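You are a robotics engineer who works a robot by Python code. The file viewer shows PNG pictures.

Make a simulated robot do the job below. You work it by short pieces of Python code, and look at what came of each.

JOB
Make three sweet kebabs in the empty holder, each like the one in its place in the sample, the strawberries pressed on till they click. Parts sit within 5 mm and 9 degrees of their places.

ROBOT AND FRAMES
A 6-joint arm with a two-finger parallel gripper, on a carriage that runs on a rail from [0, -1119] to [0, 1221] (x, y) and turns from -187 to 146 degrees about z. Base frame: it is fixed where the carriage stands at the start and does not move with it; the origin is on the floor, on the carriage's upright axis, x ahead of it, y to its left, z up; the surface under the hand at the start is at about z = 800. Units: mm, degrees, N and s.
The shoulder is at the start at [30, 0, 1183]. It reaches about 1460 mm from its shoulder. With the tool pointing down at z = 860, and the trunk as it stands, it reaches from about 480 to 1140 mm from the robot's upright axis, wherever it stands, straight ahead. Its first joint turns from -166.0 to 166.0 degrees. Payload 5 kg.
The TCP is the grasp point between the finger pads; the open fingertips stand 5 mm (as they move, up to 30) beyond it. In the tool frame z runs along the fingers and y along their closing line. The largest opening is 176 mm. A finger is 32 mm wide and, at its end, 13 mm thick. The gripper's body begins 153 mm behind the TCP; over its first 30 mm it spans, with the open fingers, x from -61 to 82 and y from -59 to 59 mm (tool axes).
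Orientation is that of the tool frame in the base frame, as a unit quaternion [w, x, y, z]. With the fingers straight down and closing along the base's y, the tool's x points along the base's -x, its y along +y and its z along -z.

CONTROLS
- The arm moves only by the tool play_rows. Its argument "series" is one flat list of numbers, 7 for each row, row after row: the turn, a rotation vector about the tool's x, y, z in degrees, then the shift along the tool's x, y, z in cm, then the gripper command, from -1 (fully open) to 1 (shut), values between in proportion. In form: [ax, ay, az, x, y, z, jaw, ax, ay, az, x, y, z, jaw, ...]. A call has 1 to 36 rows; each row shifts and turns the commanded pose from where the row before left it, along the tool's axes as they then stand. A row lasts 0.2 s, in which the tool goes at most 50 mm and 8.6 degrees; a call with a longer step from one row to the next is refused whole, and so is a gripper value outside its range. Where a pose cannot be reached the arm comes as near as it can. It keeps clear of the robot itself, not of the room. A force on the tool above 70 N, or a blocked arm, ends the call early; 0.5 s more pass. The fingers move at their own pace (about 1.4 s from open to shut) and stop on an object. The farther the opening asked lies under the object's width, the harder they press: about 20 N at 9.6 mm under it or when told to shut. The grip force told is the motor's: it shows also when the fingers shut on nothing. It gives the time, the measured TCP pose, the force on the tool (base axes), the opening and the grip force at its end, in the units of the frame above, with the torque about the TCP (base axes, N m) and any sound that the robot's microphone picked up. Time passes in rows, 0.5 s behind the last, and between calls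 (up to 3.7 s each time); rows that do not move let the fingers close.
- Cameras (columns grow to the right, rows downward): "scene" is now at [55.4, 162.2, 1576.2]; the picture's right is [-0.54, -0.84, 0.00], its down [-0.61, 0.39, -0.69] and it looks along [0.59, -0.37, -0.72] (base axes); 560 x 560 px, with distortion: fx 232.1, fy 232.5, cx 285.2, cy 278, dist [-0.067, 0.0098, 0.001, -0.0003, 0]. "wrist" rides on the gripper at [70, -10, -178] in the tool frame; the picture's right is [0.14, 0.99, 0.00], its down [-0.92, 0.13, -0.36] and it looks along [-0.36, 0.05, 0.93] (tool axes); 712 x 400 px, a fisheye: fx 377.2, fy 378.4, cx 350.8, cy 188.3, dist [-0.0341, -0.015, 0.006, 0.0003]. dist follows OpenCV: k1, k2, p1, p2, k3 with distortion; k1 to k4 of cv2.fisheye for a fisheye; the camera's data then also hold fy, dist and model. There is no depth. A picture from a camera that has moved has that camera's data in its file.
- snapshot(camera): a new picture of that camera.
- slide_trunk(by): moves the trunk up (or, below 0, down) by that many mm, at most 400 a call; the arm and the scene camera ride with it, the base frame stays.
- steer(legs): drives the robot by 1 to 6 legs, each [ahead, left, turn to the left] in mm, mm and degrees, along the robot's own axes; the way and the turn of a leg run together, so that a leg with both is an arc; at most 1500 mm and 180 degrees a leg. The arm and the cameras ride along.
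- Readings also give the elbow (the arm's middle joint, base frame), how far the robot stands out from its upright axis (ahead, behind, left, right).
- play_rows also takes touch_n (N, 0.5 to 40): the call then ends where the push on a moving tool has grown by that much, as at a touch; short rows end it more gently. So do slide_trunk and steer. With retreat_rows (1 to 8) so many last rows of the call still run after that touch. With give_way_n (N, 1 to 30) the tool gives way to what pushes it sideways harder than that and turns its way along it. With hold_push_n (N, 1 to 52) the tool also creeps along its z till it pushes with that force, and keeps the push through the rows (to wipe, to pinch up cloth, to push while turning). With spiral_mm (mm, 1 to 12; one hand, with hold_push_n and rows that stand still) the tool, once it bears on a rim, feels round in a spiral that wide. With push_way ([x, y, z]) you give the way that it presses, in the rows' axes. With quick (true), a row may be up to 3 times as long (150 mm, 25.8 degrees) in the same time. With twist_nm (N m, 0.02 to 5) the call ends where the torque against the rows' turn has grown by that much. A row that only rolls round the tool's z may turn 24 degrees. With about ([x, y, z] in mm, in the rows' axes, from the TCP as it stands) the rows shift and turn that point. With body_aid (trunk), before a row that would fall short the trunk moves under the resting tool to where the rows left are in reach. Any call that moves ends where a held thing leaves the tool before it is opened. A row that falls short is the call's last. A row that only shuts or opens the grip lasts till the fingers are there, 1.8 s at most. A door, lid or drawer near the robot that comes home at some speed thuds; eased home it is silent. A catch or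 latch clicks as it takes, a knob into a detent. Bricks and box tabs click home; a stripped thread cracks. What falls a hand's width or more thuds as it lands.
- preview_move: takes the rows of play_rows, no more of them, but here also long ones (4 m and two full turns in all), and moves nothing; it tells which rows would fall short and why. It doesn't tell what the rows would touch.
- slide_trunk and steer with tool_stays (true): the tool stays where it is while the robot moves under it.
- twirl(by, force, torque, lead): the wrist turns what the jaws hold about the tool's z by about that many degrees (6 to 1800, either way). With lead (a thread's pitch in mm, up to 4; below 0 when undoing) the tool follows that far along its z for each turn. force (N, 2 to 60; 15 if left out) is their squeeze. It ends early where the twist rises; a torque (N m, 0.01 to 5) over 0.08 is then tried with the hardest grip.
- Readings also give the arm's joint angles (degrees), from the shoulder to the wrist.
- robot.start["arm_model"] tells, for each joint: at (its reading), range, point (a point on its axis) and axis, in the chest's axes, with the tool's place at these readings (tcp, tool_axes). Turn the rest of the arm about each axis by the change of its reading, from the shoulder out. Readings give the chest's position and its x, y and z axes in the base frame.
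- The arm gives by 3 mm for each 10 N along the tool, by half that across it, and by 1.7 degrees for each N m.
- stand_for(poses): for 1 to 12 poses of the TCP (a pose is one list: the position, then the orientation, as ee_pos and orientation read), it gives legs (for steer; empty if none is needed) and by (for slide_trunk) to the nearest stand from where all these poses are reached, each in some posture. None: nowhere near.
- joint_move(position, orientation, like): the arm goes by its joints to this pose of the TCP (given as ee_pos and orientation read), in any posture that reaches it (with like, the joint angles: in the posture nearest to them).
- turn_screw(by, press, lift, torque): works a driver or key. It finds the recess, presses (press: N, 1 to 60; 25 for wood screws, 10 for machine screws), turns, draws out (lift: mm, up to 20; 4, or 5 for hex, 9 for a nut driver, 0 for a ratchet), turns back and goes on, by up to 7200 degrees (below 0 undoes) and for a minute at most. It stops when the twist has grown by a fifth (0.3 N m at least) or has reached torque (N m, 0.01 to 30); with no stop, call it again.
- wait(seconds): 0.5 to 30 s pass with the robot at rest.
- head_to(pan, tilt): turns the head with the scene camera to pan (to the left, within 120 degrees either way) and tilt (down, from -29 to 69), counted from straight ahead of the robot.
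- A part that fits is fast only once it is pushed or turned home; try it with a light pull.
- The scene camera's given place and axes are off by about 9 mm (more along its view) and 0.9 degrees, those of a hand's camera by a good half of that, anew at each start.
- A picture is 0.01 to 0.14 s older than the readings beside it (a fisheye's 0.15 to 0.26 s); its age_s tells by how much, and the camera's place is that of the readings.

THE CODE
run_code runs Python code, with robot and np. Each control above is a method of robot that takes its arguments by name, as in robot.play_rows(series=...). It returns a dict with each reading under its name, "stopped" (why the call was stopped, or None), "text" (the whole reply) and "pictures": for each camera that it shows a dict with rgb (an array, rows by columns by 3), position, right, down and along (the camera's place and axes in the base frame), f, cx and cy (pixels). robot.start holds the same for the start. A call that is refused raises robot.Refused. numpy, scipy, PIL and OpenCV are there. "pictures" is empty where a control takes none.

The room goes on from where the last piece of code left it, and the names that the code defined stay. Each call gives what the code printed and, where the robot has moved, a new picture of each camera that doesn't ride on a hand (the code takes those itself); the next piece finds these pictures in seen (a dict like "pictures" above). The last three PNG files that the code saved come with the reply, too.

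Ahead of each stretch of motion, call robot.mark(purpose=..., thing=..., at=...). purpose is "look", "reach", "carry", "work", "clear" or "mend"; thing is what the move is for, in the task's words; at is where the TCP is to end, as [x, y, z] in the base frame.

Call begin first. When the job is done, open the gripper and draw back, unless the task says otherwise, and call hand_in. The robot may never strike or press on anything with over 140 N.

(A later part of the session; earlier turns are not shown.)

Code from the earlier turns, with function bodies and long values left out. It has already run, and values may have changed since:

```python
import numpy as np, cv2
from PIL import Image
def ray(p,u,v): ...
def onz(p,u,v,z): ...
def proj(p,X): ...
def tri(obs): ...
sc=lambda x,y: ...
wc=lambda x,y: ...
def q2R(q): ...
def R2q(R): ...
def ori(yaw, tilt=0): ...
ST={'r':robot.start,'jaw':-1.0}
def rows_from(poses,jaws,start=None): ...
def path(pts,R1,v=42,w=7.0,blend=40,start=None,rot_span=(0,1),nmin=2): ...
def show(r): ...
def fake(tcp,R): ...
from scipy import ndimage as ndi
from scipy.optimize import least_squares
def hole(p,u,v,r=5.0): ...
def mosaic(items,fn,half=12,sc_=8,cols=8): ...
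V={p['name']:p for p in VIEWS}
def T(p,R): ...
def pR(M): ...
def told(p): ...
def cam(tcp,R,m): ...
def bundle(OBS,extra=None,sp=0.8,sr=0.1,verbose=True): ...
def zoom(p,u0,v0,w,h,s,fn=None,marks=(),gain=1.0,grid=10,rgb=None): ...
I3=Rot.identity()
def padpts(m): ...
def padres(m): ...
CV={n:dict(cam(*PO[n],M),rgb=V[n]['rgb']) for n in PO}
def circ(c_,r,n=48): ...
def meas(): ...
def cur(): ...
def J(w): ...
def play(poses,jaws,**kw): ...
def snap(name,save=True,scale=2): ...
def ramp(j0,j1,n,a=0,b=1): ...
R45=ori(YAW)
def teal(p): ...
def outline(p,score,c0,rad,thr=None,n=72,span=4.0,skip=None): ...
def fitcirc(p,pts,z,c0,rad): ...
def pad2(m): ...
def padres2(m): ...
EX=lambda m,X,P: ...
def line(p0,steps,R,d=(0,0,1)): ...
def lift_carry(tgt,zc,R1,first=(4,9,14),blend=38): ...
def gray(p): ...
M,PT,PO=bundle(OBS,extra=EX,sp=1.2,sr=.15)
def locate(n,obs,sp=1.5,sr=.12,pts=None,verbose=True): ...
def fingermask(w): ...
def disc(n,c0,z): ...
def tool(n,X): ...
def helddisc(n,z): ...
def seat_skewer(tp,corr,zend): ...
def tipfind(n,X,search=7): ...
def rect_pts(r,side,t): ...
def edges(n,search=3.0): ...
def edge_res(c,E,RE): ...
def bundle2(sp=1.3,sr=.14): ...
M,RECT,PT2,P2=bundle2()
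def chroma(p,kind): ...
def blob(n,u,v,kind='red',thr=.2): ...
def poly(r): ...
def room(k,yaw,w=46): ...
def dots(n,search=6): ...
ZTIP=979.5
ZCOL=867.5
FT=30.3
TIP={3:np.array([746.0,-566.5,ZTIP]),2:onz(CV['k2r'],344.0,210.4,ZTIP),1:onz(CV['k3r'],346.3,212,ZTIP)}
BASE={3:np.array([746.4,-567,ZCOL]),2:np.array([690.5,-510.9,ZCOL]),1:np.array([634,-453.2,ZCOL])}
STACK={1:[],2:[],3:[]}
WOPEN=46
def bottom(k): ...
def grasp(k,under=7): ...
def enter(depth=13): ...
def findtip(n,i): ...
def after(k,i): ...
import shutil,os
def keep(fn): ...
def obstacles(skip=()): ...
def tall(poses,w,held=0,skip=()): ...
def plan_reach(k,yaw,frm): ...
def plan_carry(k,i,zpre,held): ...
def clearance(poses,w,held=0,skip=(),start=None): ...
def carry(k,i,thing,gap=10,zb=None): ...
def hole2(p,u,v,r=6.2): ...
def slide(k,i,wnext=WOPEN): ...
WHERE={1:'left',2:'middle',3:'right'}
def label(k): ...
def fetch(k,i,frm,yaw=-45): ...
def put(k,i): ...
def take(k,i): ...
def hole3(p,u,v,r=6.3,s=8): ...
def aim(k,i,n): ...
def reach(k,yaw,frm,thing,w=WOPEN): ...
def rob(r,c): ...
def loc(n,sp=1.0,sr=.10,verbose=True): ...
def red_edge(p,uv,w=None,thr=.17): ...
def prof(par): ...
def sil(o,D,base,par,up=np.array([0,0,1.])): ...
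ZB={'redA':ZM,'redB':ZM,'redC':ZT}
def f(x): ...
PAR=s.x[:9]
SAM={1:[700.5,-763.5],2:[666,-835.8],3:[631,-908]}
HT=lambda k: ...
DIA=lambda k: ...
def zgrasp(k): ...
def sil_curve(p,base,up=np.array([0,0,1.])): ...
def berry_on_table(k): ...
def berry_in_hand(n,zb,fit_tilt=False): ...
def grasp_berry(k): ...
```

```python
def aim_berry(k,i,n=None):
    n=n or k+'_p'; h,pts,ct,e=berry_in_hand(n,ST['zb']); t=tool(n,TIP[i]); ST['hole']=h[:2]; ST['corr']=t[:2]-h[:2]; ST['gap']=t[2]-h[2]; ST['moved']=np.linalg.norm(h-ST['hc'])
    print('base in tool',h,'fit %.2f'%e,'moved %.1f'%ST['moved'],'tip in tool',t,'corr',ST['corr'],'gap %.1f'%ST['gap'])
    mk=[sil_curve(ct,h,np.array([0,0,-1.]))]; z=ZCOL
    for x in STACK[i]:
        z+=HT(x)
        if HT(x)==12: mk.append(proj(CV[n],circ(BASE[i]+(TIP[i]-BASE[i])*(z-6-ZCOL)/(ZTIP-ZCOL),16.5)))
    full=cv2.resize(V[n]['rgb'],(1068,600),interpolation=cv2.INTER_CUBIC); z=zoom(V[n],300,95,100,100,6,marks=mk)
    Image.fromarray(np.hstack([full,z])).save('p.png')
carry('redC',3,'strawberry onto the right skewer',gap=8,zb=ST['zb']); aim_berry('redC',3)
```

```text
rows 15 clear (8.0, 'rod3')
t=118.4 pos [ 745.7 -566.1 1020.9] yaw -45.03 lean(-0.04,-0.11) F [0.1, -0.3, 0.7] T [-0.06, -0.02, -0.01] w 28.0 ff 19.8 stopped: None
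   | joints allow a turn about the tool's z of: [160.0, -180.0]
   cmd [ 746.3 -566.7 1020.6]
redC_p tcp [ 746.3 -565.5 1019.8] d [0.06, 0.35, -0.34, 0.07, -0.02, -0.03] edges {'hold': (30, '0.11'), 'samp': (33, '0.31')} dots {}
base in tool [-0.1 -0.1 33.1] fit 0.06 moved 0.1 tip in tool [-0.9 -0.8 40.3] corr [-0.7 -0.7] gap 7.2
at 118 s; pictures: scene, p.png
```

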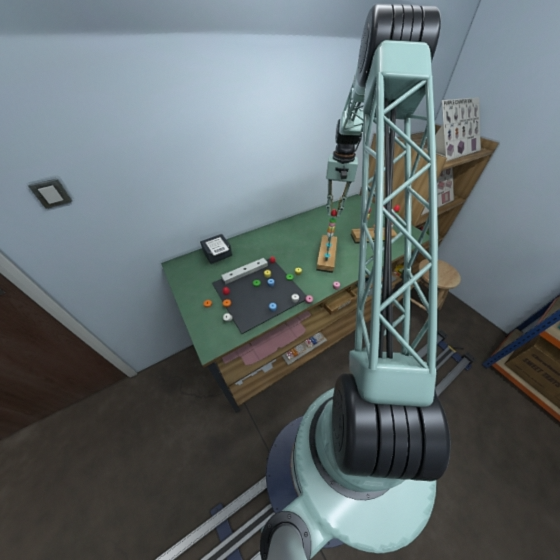

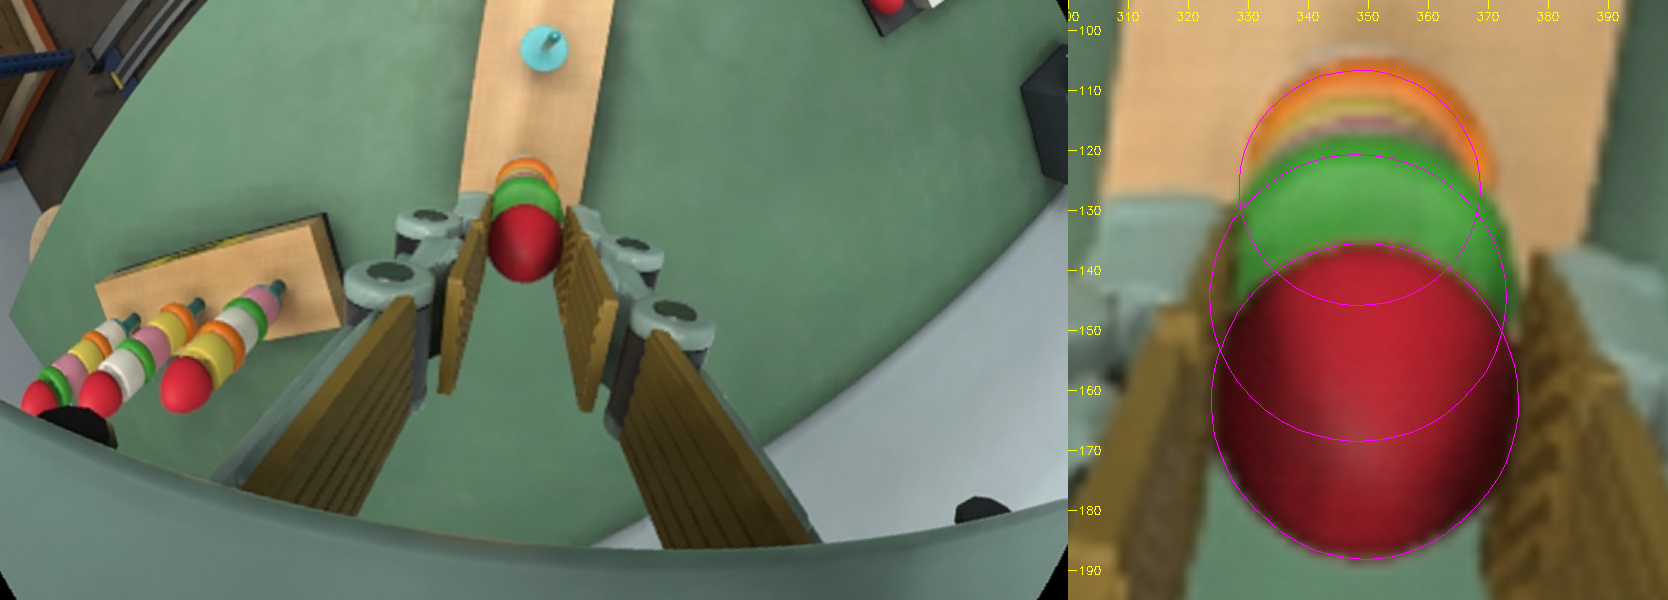

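```python
def arc_pts(p,c0,rad,angs,span=3.0):
    f=p['rgb'].astype(float); pts=[]
    for t in np.radians(angs):
        rr=np.linspace(rad-span,rad+span,61); q=proj(p,np.array(c0)+np.outer(rr,R45.apply([np.cos(t),np.sin(t),0])))
        col=np.stack([ndi.map_coordinates(f[...,k],[q[:,1],q[:,0]],order=1) for k in range(3)],-1)
        g=np.linalg.norm(ndi.gaussian_filter1d(col,3,axis=0,order=1),axis=1); j=g[4:-4].argmax()+4; pts.append(q[j])
    return np.array(pts)
def arc_fit(n,c0,rad,angs,free=False):
    p=CV[n]; pts=arc_pts(p,c0,rad,angs); X=np.array([onz(p,*q,c0[2])[:2] for q in pts])
    s=least_squares(lambda x:np.r_[np.linalg.norm(X-x[:2],axis=1)-x[2],(x[2]-rad)*(0 if free else 30)],[*c0[:2],rad],loss='cauchy',f_scale=.2); return s.x,np.median(np.abs(s.fun)),pts
c0=np.r_[TIP[3][:2],957.5]
xr,e,pr=arc_fit('greenB_r',c0,17,np.arange(0,360,5),free=True); print(xr,e)
xr2,e,_=arc_fit('greenB_r',c0,xr[2],np.arange(-35,70,4)); print(xr2,e)
xp,e,pp=arc_fit('redC_p',c0,xr[2],np.arange(-35,70,4)); print(xp,e,'shift in tool',R45.inv().apply(np.r_[xp[:2]-xr2[:2],0]))
print('skewer2 collar',[disc(n,BASE[2],ZCOL)[0] for n in('greenB_r','redC_p','pinkA_p','whiteA_p','pinkA_r')])
Image.fromarray(np.hstack([zoom(V['greenB_r'],310,115,85,85,9,marks=list(pr)),zoom(V['redC_p'],310,100,85,85,9,marks=list(pp))])).save('a.png')
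```

```text
[ 746.1 -566.5   17.6] 0.14933561264501094
[ 745.8 -566.6   17.6] 0.08754854661397182
[ 745.6 -565.9   17.6] 0.13157108251946958 shift in tool [0.7 0.4 0. ]
skewer2 collar [array([ 690.2, -510.4,  867.5]), array([ 690.4, -510.3,  867.5]), array([ 690.7, -510.7,  867.5]), array([ 690.5, -510.5,  867.5]), array([ 690.3, -510.4,  867.5])]
at 118 s; pictures: a.png
```

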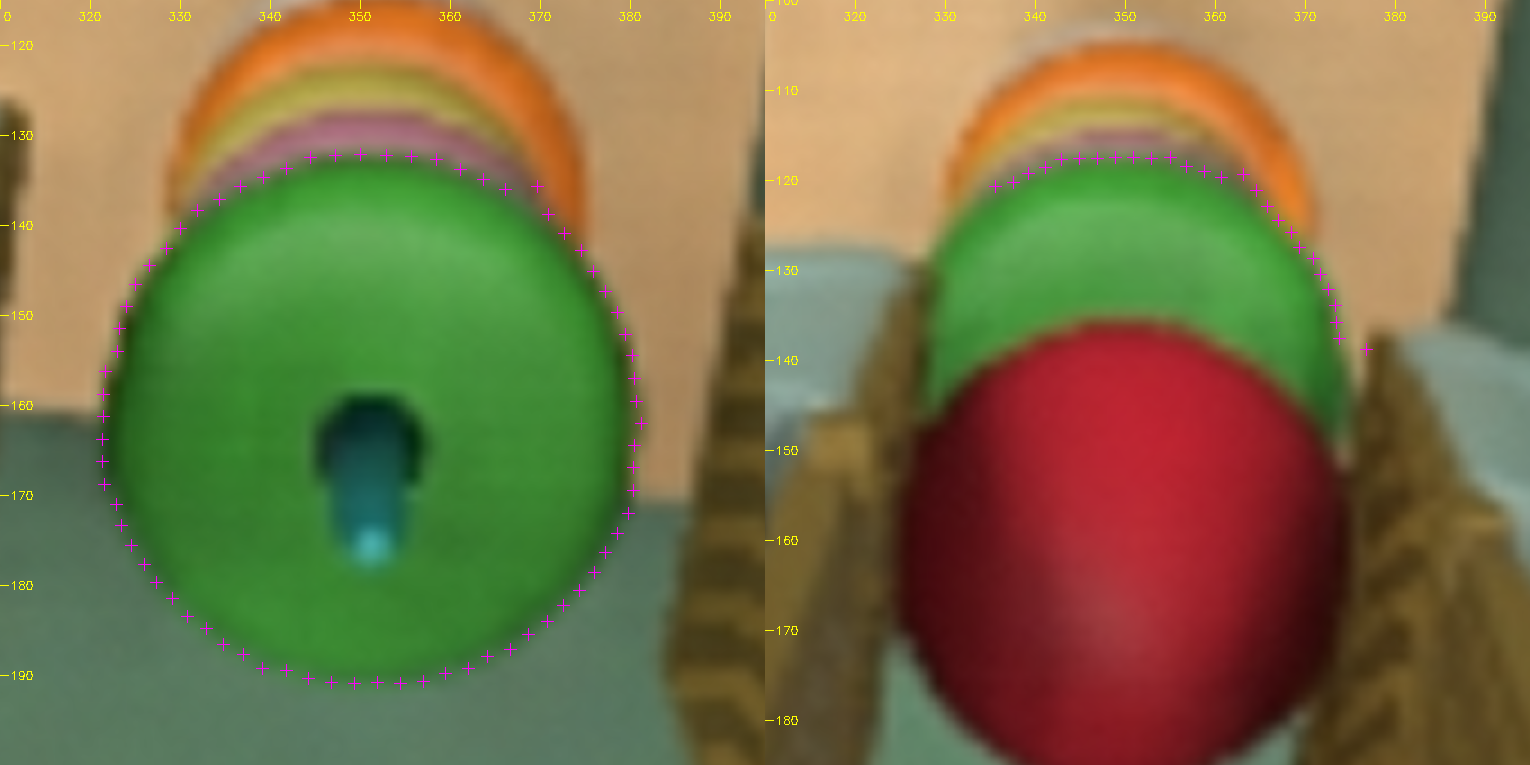

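```python
ST['corr']=ST['corr']+[.5,.3]
def enter_berry():
    p0,R0=cur(); g=p0+R45.apply([*ST['corr'],0]); G=ST['gap']; ST['g']=g
    a=[(p0+(g-p0)*.9-[0,0,(G-2)*.5],R45),(g-[0,0,G-2],R45)]+line(g-[0,0,G-2],[2]*3+[1.5]*6,R45,d=(0,0,-1))
    r=play(a,ST['jaw'],touch_n=4.0); print('base of berry at z %.1f'%(r['ee_pos'][2]-ST['zb'])); return r
r=enter_berry(); snap('redC_e',save=False); loc('redC_e'); aim_berry('redC',3,'redC_e')
```

```text
t=121.4 pos [ 745.7 -566.5 1000.9] yaw -45.03 lean(-0.15,-0.06) F [0.3, -1.1, 1.3] T [-0.01, 0.0, 0.0] w 28.0 ff 19.6 stopped: stopped in row 11: the force on the tool changed by as much as was asked; the commanded pose now lies on the row's line, as far along as the tool got
   | joints allow a turn about the tool's z of: [160.0, -180.0]
   | heard: snap
   | stopped in row 11: the force on the tool changed by as much as was asked; the commanded pose now lies on the row's line, as far along as the tool got
   cmd [ 746.1 -566.   999.6]
base of berry at z 967.8
redC_e tcp [ 746.5 -567.1 1000.7] d [0.77, -0.27, 0.52, -0.04, -0.01, 0.01] edges {'hold': (28, '0.12'), 'samp': (37, '0.23')} dots {}
base in tool [-0.1 -0.1 33.1] fit 0.08 moved 0.2 tip in tool [ 0.4  0.1 21.2] corr [0.5 0.2] gap -11.9
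at 121 s; pictures: scene, p.png
```

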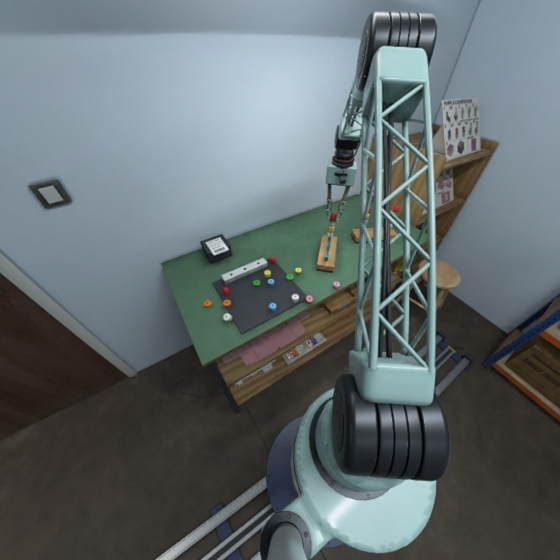

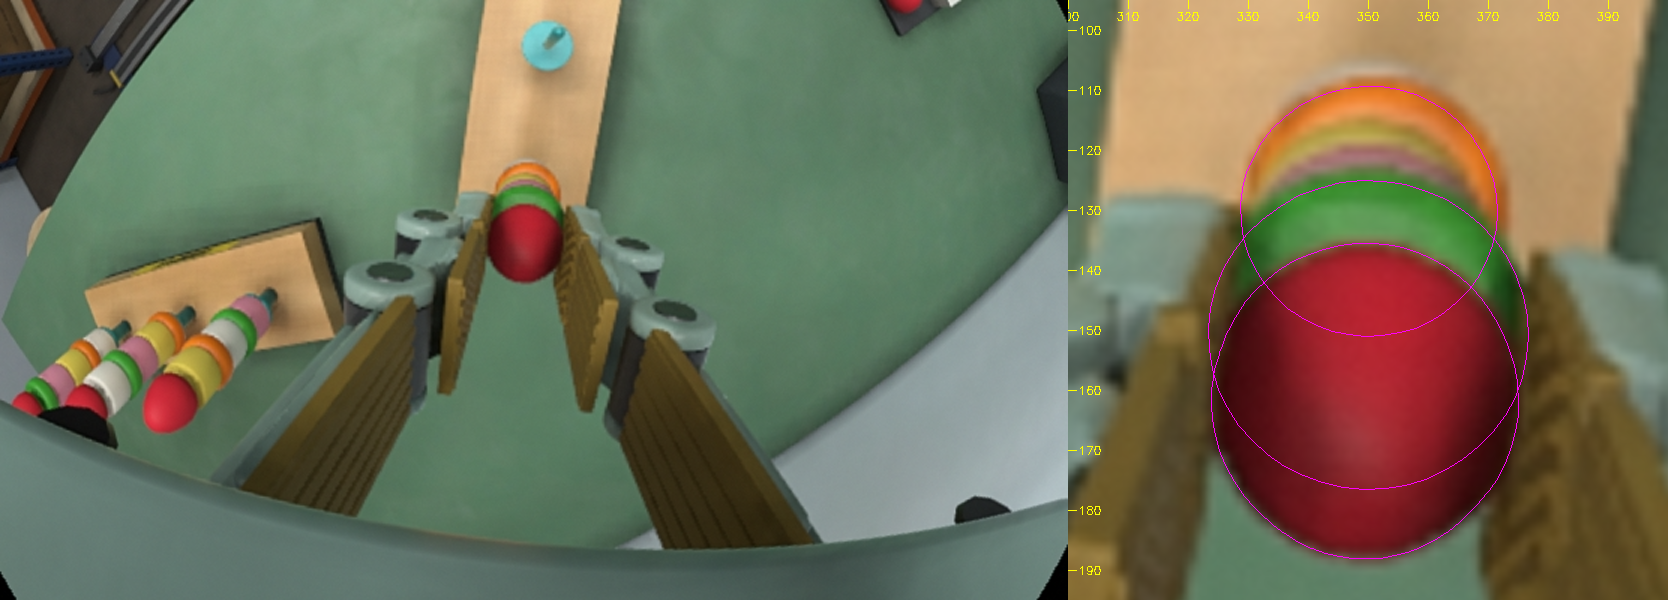

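```python
robot.mark(purpose='work',thing='strawberry on the right kebab: light pull',at=[746,-567,1005])
ST['cmd']=(np.r_[ST['g'][:2],1000.7],R45); p0=cur()[0]
r=play(line(p0,[1.5,1.5,1.5,0,0],R45),ST['jaw'],touch_n=2.5); snap('redC_u',save=False); loc('redC_u')
Image.fromarray(np.hstack([zoom(V['redC_e'],310,95,85,100,9),zoom(V['redC_u'],310,95,85,100,9)])).save('a.png')
for n in('redC_e','redC_u'):
    c0=np.r_[TIP[3][:2],957.5]; pts=arc_pts(CV[n],c0,17.6,np.arange(-20,21,4)); print(n,pts.mean(0))
```

```text
t=122.6 pos [ 745.7 -566.5 1005.3] yaw -45.03 lean(-0.15,-0.06) F [0.4, -0.2, -0.6] T [-0.04, 0.01, 0.0] w 28.0 ff 19.4 stopped: None
   | mean force: [-0.02, -0.34, -0.27]
   | joints allow a turn about the tool's z of: [160.0, -180.0]
   cmd [ 746.1 -566.  1005.2]
redC_u tcp [ 746.6 -566.6 1005.2] d [-0.05, -0.63, 0.34, -0.06, 0.02, 0.01] edges {'hold': (28, '0.12'), 'samp': (33, '0.24')} dots {}
redC_e [354.3 123.8]
redC_u [353.3 123.9]
at 123 s; pictures: scene, a.png
```

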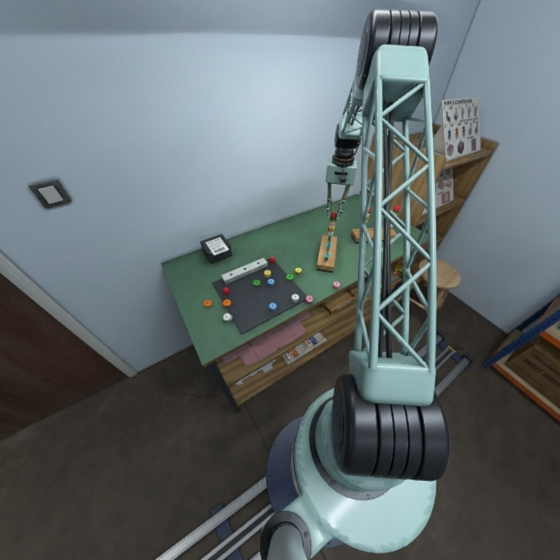

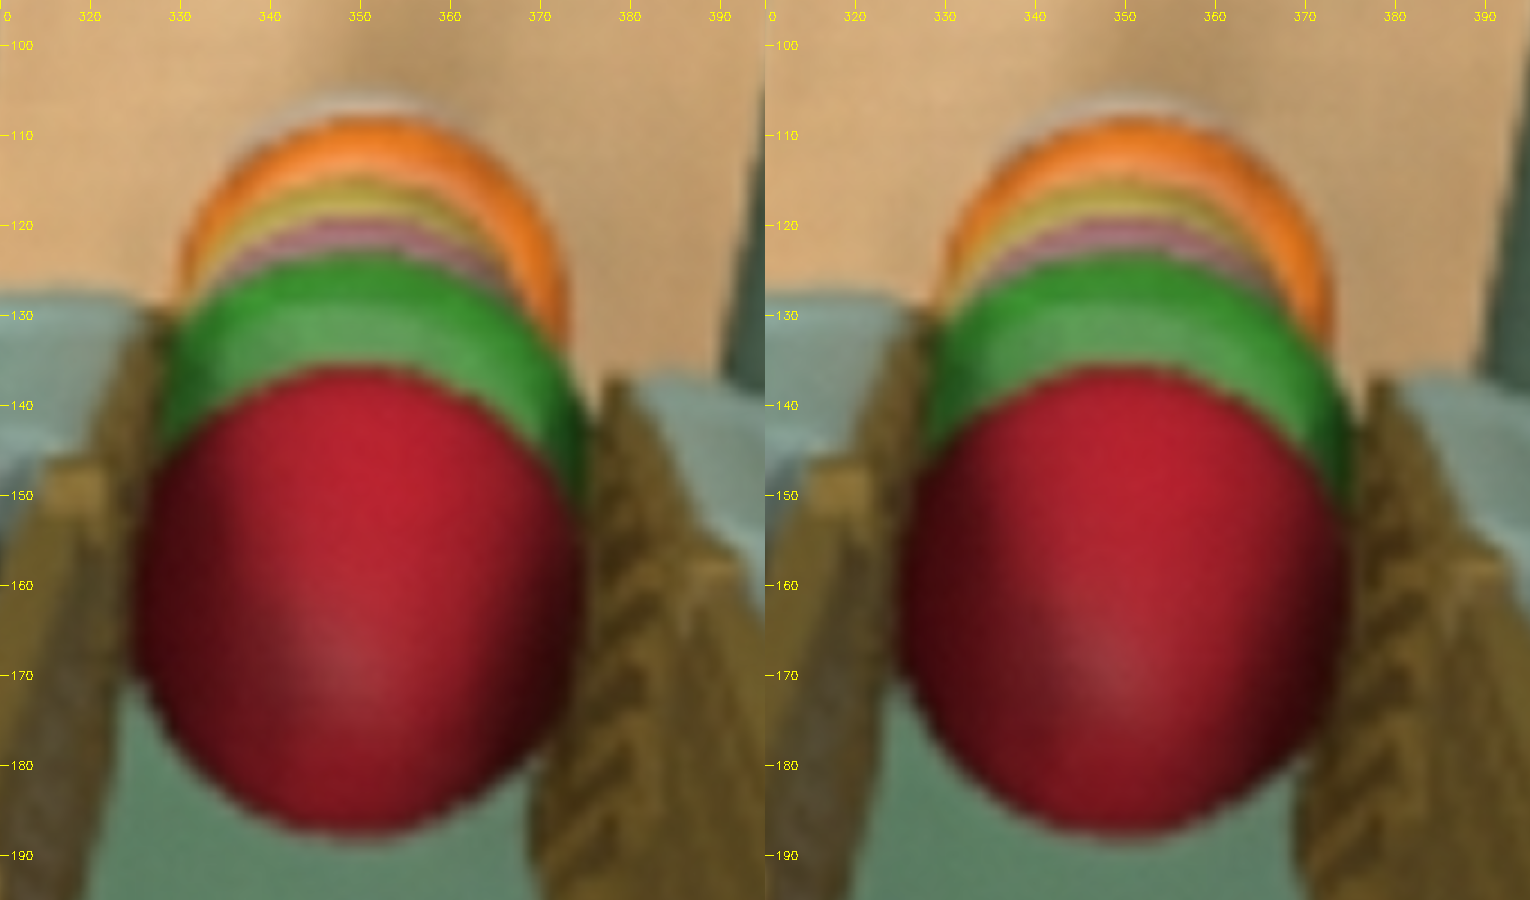

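```python
def let_go(k,i):
    robot.mark(purpose='clear',thing='the %s kebab'%WHERE[i],at=[float(x) for x in np.r_[BASE[i][:2],1050].round()])
    p0=cur()[0]; a=line(p0,[2.5,2,0],R45,d=(0,0,-1)); r=play(a+[a[-1]],[ST['jaw']]*3+[J(WOPEN)]); STACK[i].append(k)
    n=k+'_r'; snap(n,save=False); tp,tR=loc(n); ST['cmd']=(tp.copy(),R45)
    Image.fromarray(np.hstack([cv2.resize(V[n]['rgb'],(1068,600),interpolation=cv2.INTER_CUBIC),zoom(V[n],300,95,100,100,6)])).save('r.png')
let_go('redC',3)
# tip of the middle skewer as seen from above in the last pictures
for n in('redC_r','redC_p','greenB_r'):
    uv=tipfind(n,TIP[2],search=4); print(n,onz(CV[n],*uv,ZTIP),TIP[2])
zoom(V['redC_r'],340,5,50,50,12,'a.png',marks=[proj(CV['redC_r'],TIP[2])])
```

```text
t=123.7 pos [ 746.2 -566.4  998.4] yaw -45.03 lean(-0.15,-0.06) F [0.1, -1.0, 0.6] T [-0.02, -0.03, -0.02] w 46.2 ff 0.1 stopped: None
   | mean force: [0.0, -0.16, 0.93]
   | joints allow a turn about the tool's z of: [160.0, -180.0]
   cmd [ 746.1 -566.  1000.7]
redC_r tcp [ 746.7 -566.8  999.5] d [0.01, -0.08, 0.97, -0.05, 0.02, -0.02] edges {'hold': (28, '0.13'), 'samp': (29, '0.33')} dots {}
redC_r [ 690.5 -510.5  979.5] [ 690.4 -511.3  979.5]
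redC_p [ 690.3 -509.3  979.5] [ 690.4 -511.3  979.5]
greenB_r [ 690.2 -510.6  979.5] [ 690.4 -511.3  979.5]
at 124 s; pictures: scene, r.png, a.png
```

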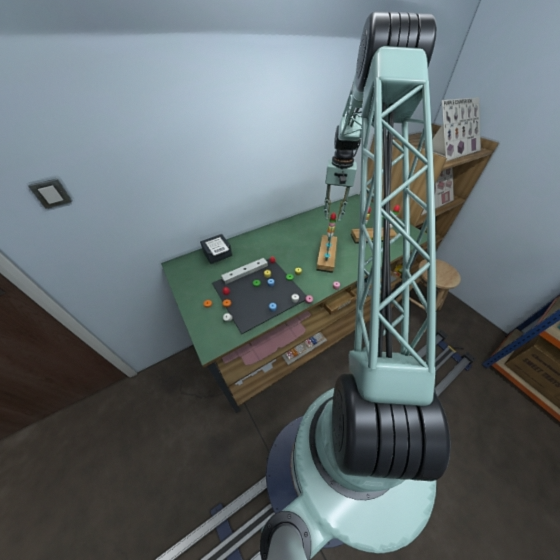

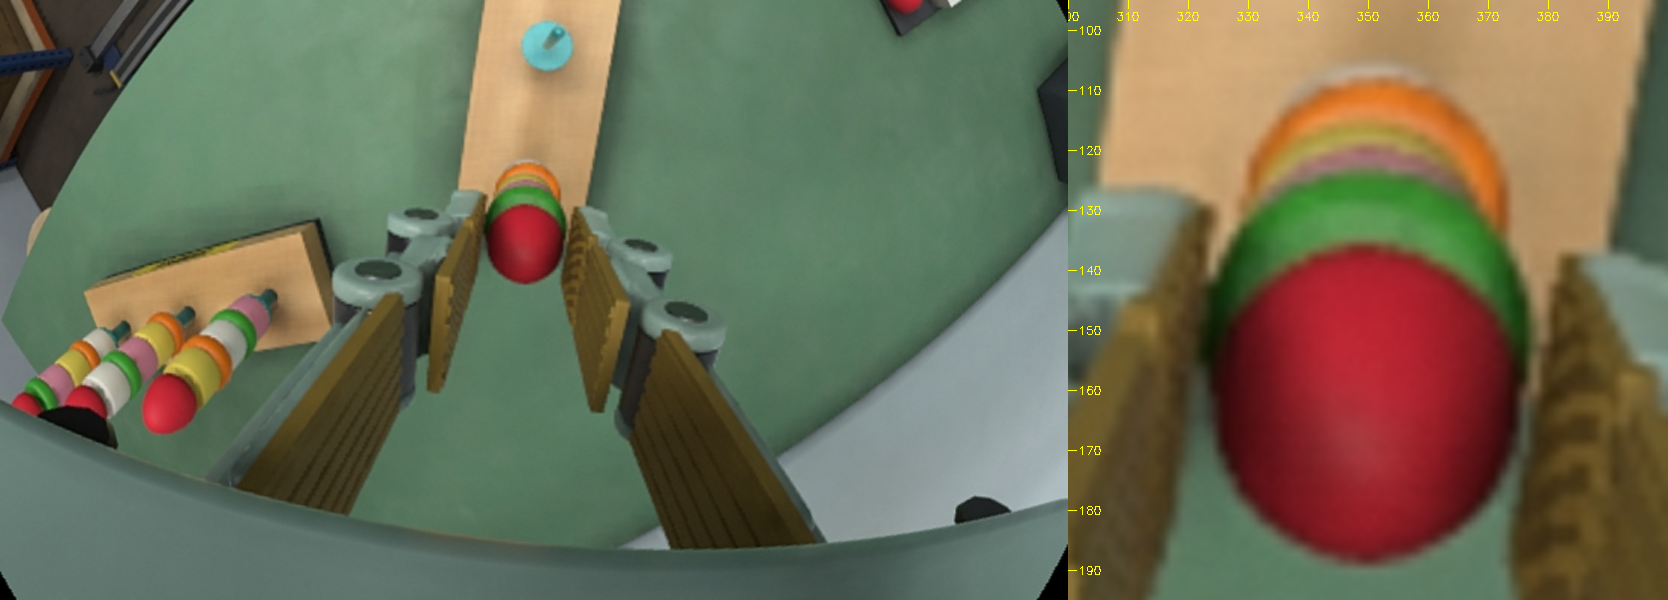

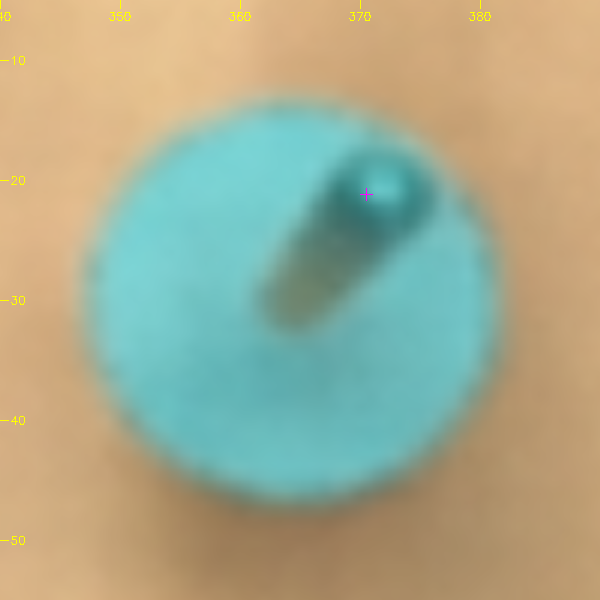

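```python
TIP[2]=np.array([690.5,-510.7,ZTIP])
fetch('orangeA',2,3); put('orangeA',2)
```

```text
rows 21 clear (19.8, 'rod3')
t=128.4 pos [670.4  51.  850.7] yaw -45.03 lean(-0.19,-0.17) F [-0.6, 0.3, 1.3] T [0.03, -0.05, 0.01] w 46.2 ff 0.0 stopped: None
   | joints allow a turn about the tool's z of: [120.0, -220.0]
   cmd [672.2  49.6 850.6]
orangeA_g tcp [671.6  51.2 851.6] d [0.15, 0.22, 0.38, -0.06, 0.07, 0.01] edges {'stand': (19, '0.13')} dots {'orangeA': 1.0, 'orangeB': 0.1, 'whiteB': 0.3}
sweet at [672.2  49.5 817. ] map [672.2  49.6 817. ] tool [-1.8 -0.6 34.6]
t=130.3 pos [671.   50.3 838.4] yaw -45.03 lean(-0.26,-0.02) F [-0.3, -0.4, 0.0] T [0.02, 0.01, 0.0] w 33.7 ff 12.1 stopped: None
   | joints allow a turn about the tool's z of: [120.0, -220.0]
   cmd [672.2  49.5 837.6]
rows 20 clear (10.0, 'rod2')
t=134.8 pos [ 689.3 -511.4 1023.1] yaw -45.03 lean(-0.19,-0.17) F [-0.1, 0.8, 0.7] T [-0.05, 0.01, 0.01] w 33.7 ff 11.3 stopped: None
   | joints allow a turn about the tool's z of: [160.0, -180.0]
   cmd [ 690.5 -510.7 1022.1]
orangeA_p tcp [ 690.5 -511.1 1024.1] d [0.54, 0.65, 1.29, 0.22, -0.08, -0.03] edges {'hold': (35, '0.18'), 'samp': (26, '0.38'), 'stand': (48, '0.05')} dots {'seA': 0.1, 'seB': 0.2}
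hole in tool [-0.1 -0.1 20.6] moved px 0.1 tip in tool [ 0.2  0.3 44.6] corr [0.2 0.4] gap 12.0
t=136.5 pos [ 690.  -511.5  997.2] yaw -45.03 lean(-0.15,-0.06) F [-0.2, -0.1, 0.3] T [-0.04, -0.03, 0.0] w 33.7 ff 11.9 stopped: None
   | joints allow a turn about the tool's z of: [160.0, -180.0]
   cmd [ 690.6 -510.7  999.1]
t=138.6 pos [ 691.  -510.8  901.6] yaw -45.03 lean(-0.04,-0.11) F [0.1, 0.0, -0.3] T [-0.01, -0.01, -0.01] w 46.4 ff 0.1 stopped: None
   | mean force: [-0.04, 0.08, -0.24]
   | joints allow a turn about the tool's z of: [160.0, -180.0]
   cmd [ 690.5 -510.8  902.1]
orangeA_r tcp [ 692.5 -511.7  901. ] d [0.45, -0.75, -0.26, -0.06, 0.01, -0.02] edges {'hold': (31, '0.13'), 'stand': (21, '0.05')} dots {'seA': 0.0}
tip [ 690.5 -510.4  979.5] was [ 690.5 -510.7  979.5]
at 139 s; pictures: scene, g.png, p.png, r.png
```

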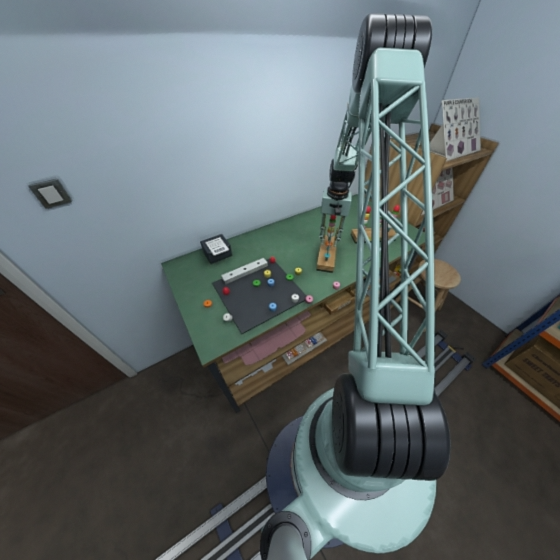

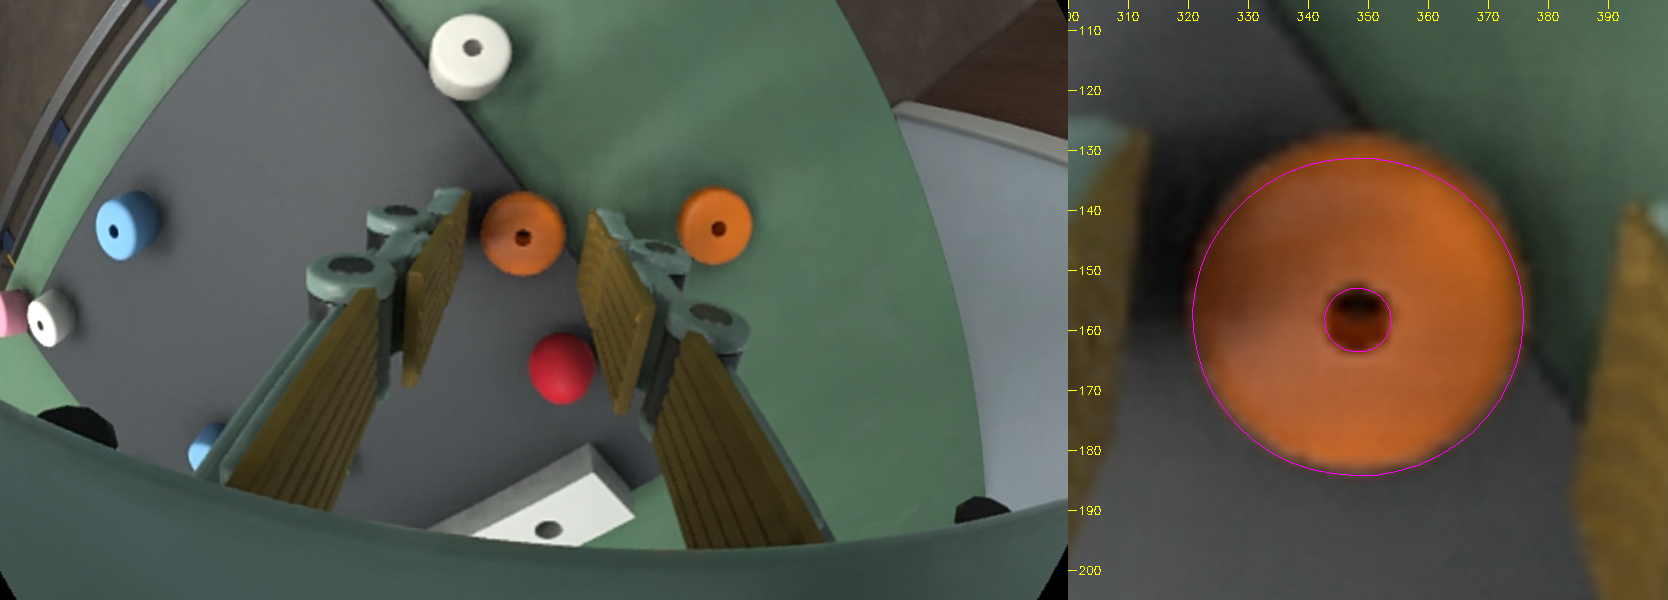

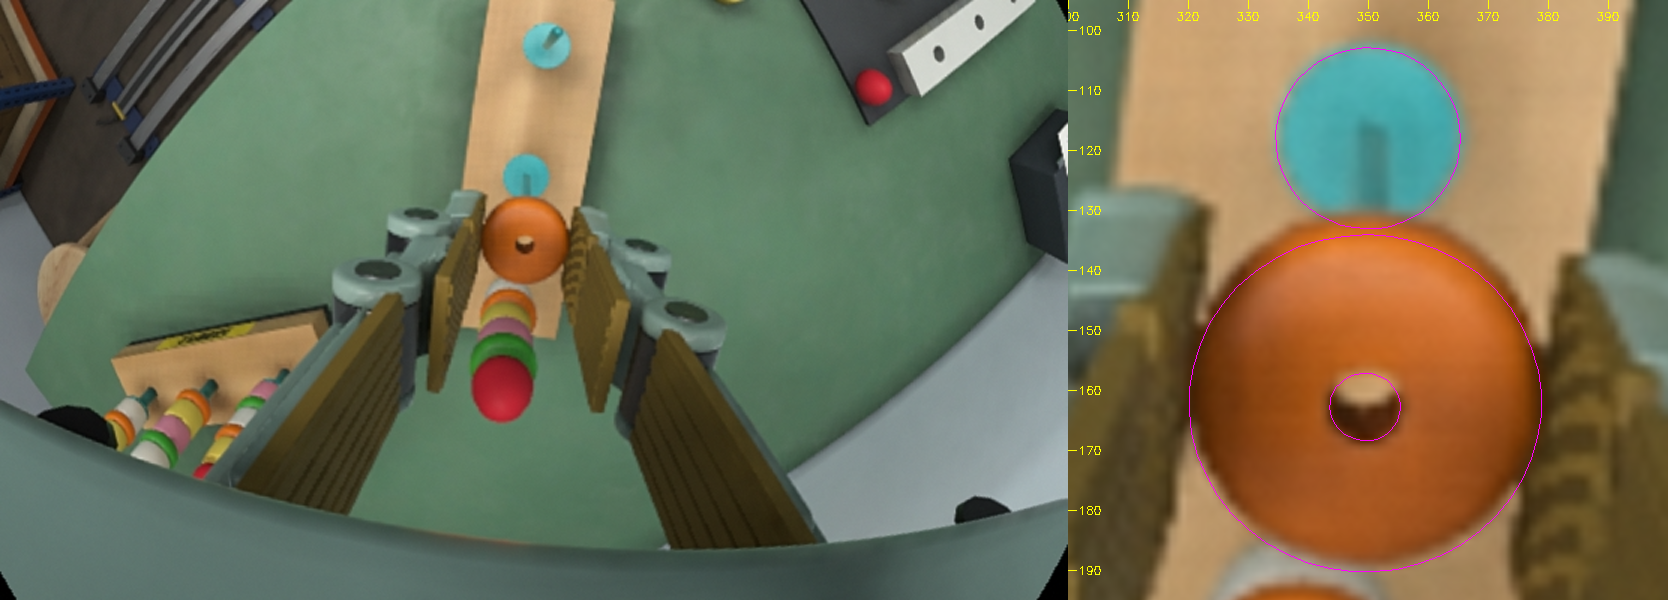

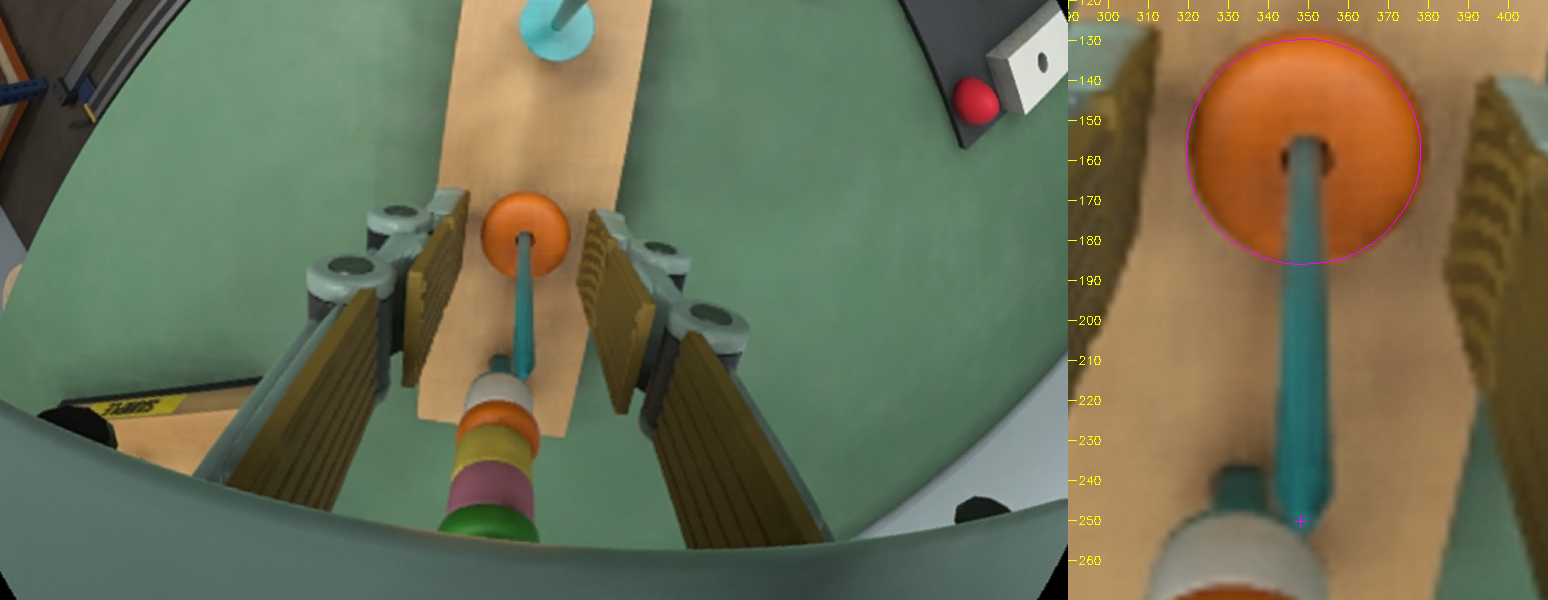

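```python
fetch('yellowC',2,2); put('yellowC',2)
```

```text
rows 14 clear (16.4, 'greenC')
t=141.9 pos [ 663.7 -311.1  845.1] yaw -45.03 lean(-0.15,-0.06) F [-0.4, -0.2, 1.1] T [-0.06, -0.07, 0.0] w 46.4 ff 0.0 stopped: None
   | joints allow a turn about the tool's z of: [150.0, -190.0]
   cmd [ 666.1 -311.3  846. ]
yellowC_g tcp [ 664.8 -311.1  845.3] d [0.54, 0.23, -0.44, -0.06, 0.09, -0.02] edges {'hold': (14, '0.06'), 'stand': (54, '0.11')} dots {'greenA': 0.1, 'greenC': 0.4, 'pinkC': 0.3, 'yellowA': 0.1, 'yellowC': 0.3, 'blue2': 0.3, 'seA': 0.1, 'seB': 0.2}
sweet at [ 666.1 -311.4  820.7] map [ 666.1 -311.3  820.7] tool [-1.1  0.9 24.7]
t=143.3 pos [ 666.3 -311.9  834.2] yaw -45.03 lean(-0.15,-0.06) F [-0.5, 0.2, -0.4] T [0.01, 0.0, 0.0] w 26.5 ff 8.3 stopped: None
   | joints allow a turn about the tool's z of: [150.0, -190.0]
   cmd [ 666.1 -311.4  833. ]
rows 12 clear (10.0, 'rod2')
t=146.2 pos [ 690.5 -510.3 1025.1] yaw -45.03 lean(-0.04,-0.11) F [0.3, -0.4, -0.4] T [-0.05, 0.0, -0.01] w 26.0 ff 8.5 stopped: None
   | joints allow a turn about the tool's z of: [160.0, -180.0]
   cmd [ 690.5 -510.4 1025.8]
yellowC_p tcp [ 691.1 -509.8 1026.9] d [-0.89, 0.35, 1.81, 0.27, -0.04, -0.09] edges {'hold': (34, '0.11'), 'samp': (27, '0.34'), 'stand': (48, '0.06')} dots {'seA': 0.1, 'seB': 0.2}
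hole in tool [ 1.  -0.  12.3] moved px 0.6 tip in tool [-0.1 -1.  47.4] corr [-1.1 -0.9] gap 11.1
t=147.8 pos [ 690.3 -512.  1003.6] yaw -45.03 lean(-0.15,-0.06) F [0.7, 0.8, -0.6] T [0.01, -0.05, -0.02] w 26.0 ff 8.9 stopped: None
   | joints allow a turn about the tool's z of: [160.0, -180.0]
   cmd [ 691.2 -511.1 1002.8]
t=149.7 pos [ 691.2 -510.8  916.8] yaw -45.03 lean(-0.21,0.09) F [0.4, 0.0, -0.2] T [-0.04, 0.04, 0.01] w 45.8 ff 0.0 stopped: None
   | mean force: [-0.01, -0.37, 1.04]
   | joints allow a turn about the tool's z of: [160.0, -180.0]
   cmd [ 691.2 -511.4  917.8]
yellowC_r tcp [ 691.5 -512.1  915.6] d [-0.59, -1.01, -0.83, -0.09, 0.04, 0.0] edges {'hold': (31, '0.18'), 'stand': (27, '0.06')} dots {'seA': 0.1}
tip [ 690.8 -510.5  979.5] was [ 690.5 -510.4  979.5]
at 150 s; pictures: scene, g.png, p.png, r.png
```

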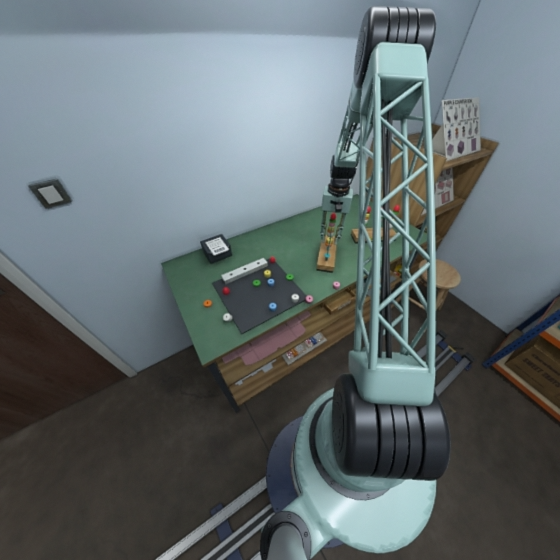

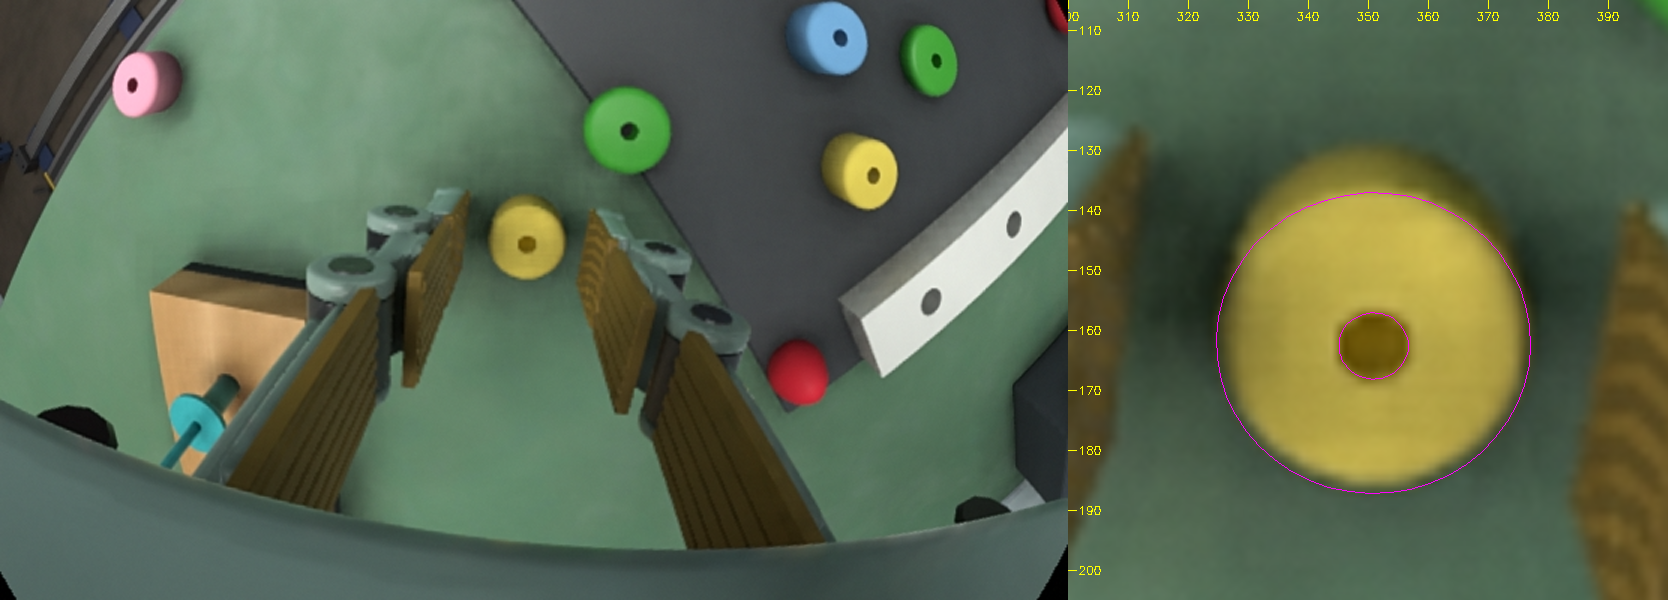

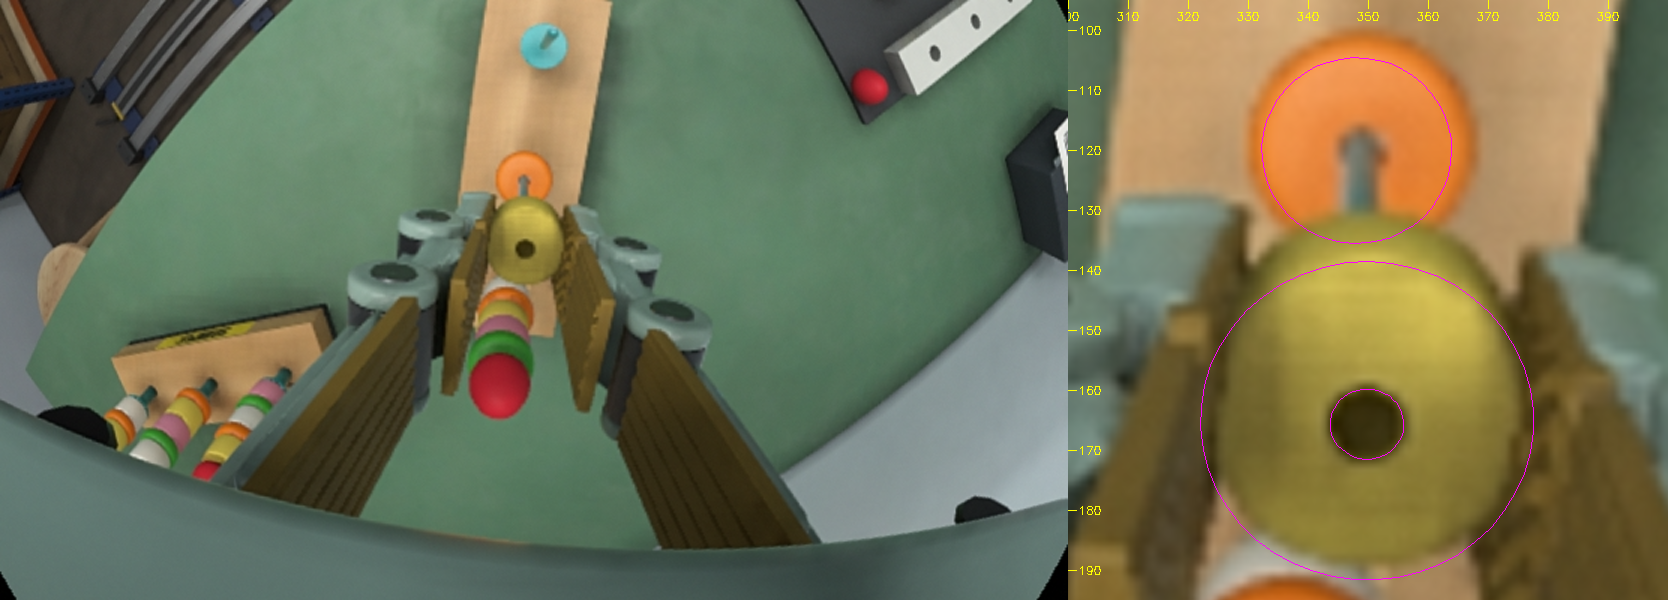

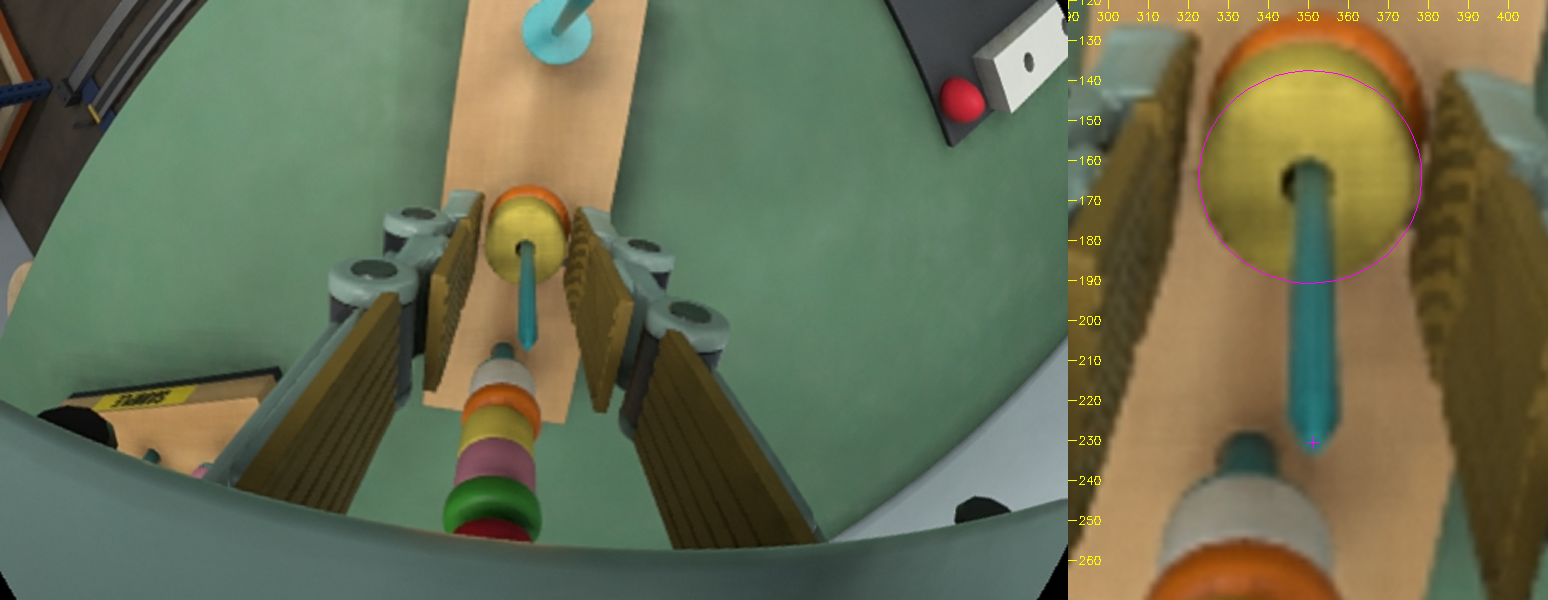

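```python
fetch('pinkC',2,2); put('pinkC',2)
```

```text
rows 14 clear (19.5, 'rod2')
t=153.0 pos [ 499.1 -404.2  847. ] yaw -45.03 lean(-0.11,0.04) F [0.1, -0.7, 0.4] T [0.01, -0.06, 0.03] w 45.8 ff 0.2 stopped: None
   | joints allow a turn about the tool's z of: [170.0, -180.0]
   cmd [ 500.8 -404.4  846.1]
pinkC_g tcp [ 500.  -404.8  847.4] d [0.03, 0.08, 0.0, 0.04, -0.0, -0.07] edges {'hold': (9, '0.23'), 'stand': (24, '0.07')} dots {'greenC': 0.0, 'pinkC': 0.1, 'yellowA': 0.1, 'blue2': 0.0, 'whiteB': 0.3}
sweet at [ 500.6 -404.3  820.8] map [ 500.8 -404.4  820.8] tool [-0.1  0.8 26.6]
t=154.6 pos [ 500.9 -402.7  832. ] yaw -45.03 lean(0.00,0.00) F [-0.3, 0.3, 0.1] T [-0.02, -0.02, 0.01] w 26.0 ff 7.0 stopped: None
   | joints allow a turn about the tool's z of: [170.0, -180.0]
   cmd [ 500.6 -404.3  833.1]
rows 13 clear (10.0, 'rod2')
t=157.7 pos [ 689.1 -508.6 1026.2] yaw -45.03 lean(0.00,0.00) F [0.1, 0.1, -0.8] T [-0.05, -0.09, 0.02] w 26.0 ff 7.9 stopped: None
   | joints allow a turn about the tool's z of: [160.0, -180.0]
   cmd [ 690.8 -510.5 1025.8]
pinkC_p tcp [ 689.8 -509.  1027.3] d [-0.44, 0.35, 1.39, 0.03, 0.01, -0.02] edges {'hold': (34, '0.18'), 'samp': (28, '0.27'), 'stand': (49, '0.04')} dots {'seA': 0.1, 'seB': 0.1}
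hole in tool [-0.5  0.1 12.3] moved px 0.1 tip in tool [-1.7 -0.4 47.8] corr [-1.2 -0.4] gap 11.5
t=159.2 pos [ 690.  -510.8 1001.4] yaw -45.03 lean(-0.11,0.04) F [-0.1, -0.2, -1.0] T [-0.02, 0.02, 0.03] w 26.0 ff 7.0 stopped: None
   | joints allow a turn about the tool's z of: [160.0, -180.0]
   cmd [ 690.3 -510.2 1002.8]
t=160.9 pos [ 691.5 -511.   940.3] yaw -45.03 lean(-0.11,0.04) F [-0.2, 0.6, -0.3] T [-0.03, 0.03, 0.04] w 45.5 ff 0.1 stopped: None
   | mean force: [-0.1, -0.07, -0.05]
   | joints allow a turn about the tool's z of: [160.0, -180.0]
   cmd [ 690.2 -510.4  941.8]
pinkC_r tcp [ 691.5 -511.7  940.1] d [-0.38, -0.4, -0.09, -0.05, 0.01, 0.01] edges {'hold': (33, '0.13'), 'samp': (6, '0.64'), 'stand': (33, '0.05')} dots {'seA': 0.0, 'seB': 0.1}
tip [ 690.7 -510.3  979.5] was [ 690.8 -510.5  979.5]
at 161 s; pictures: scene, g.png, p.png, r.png
```

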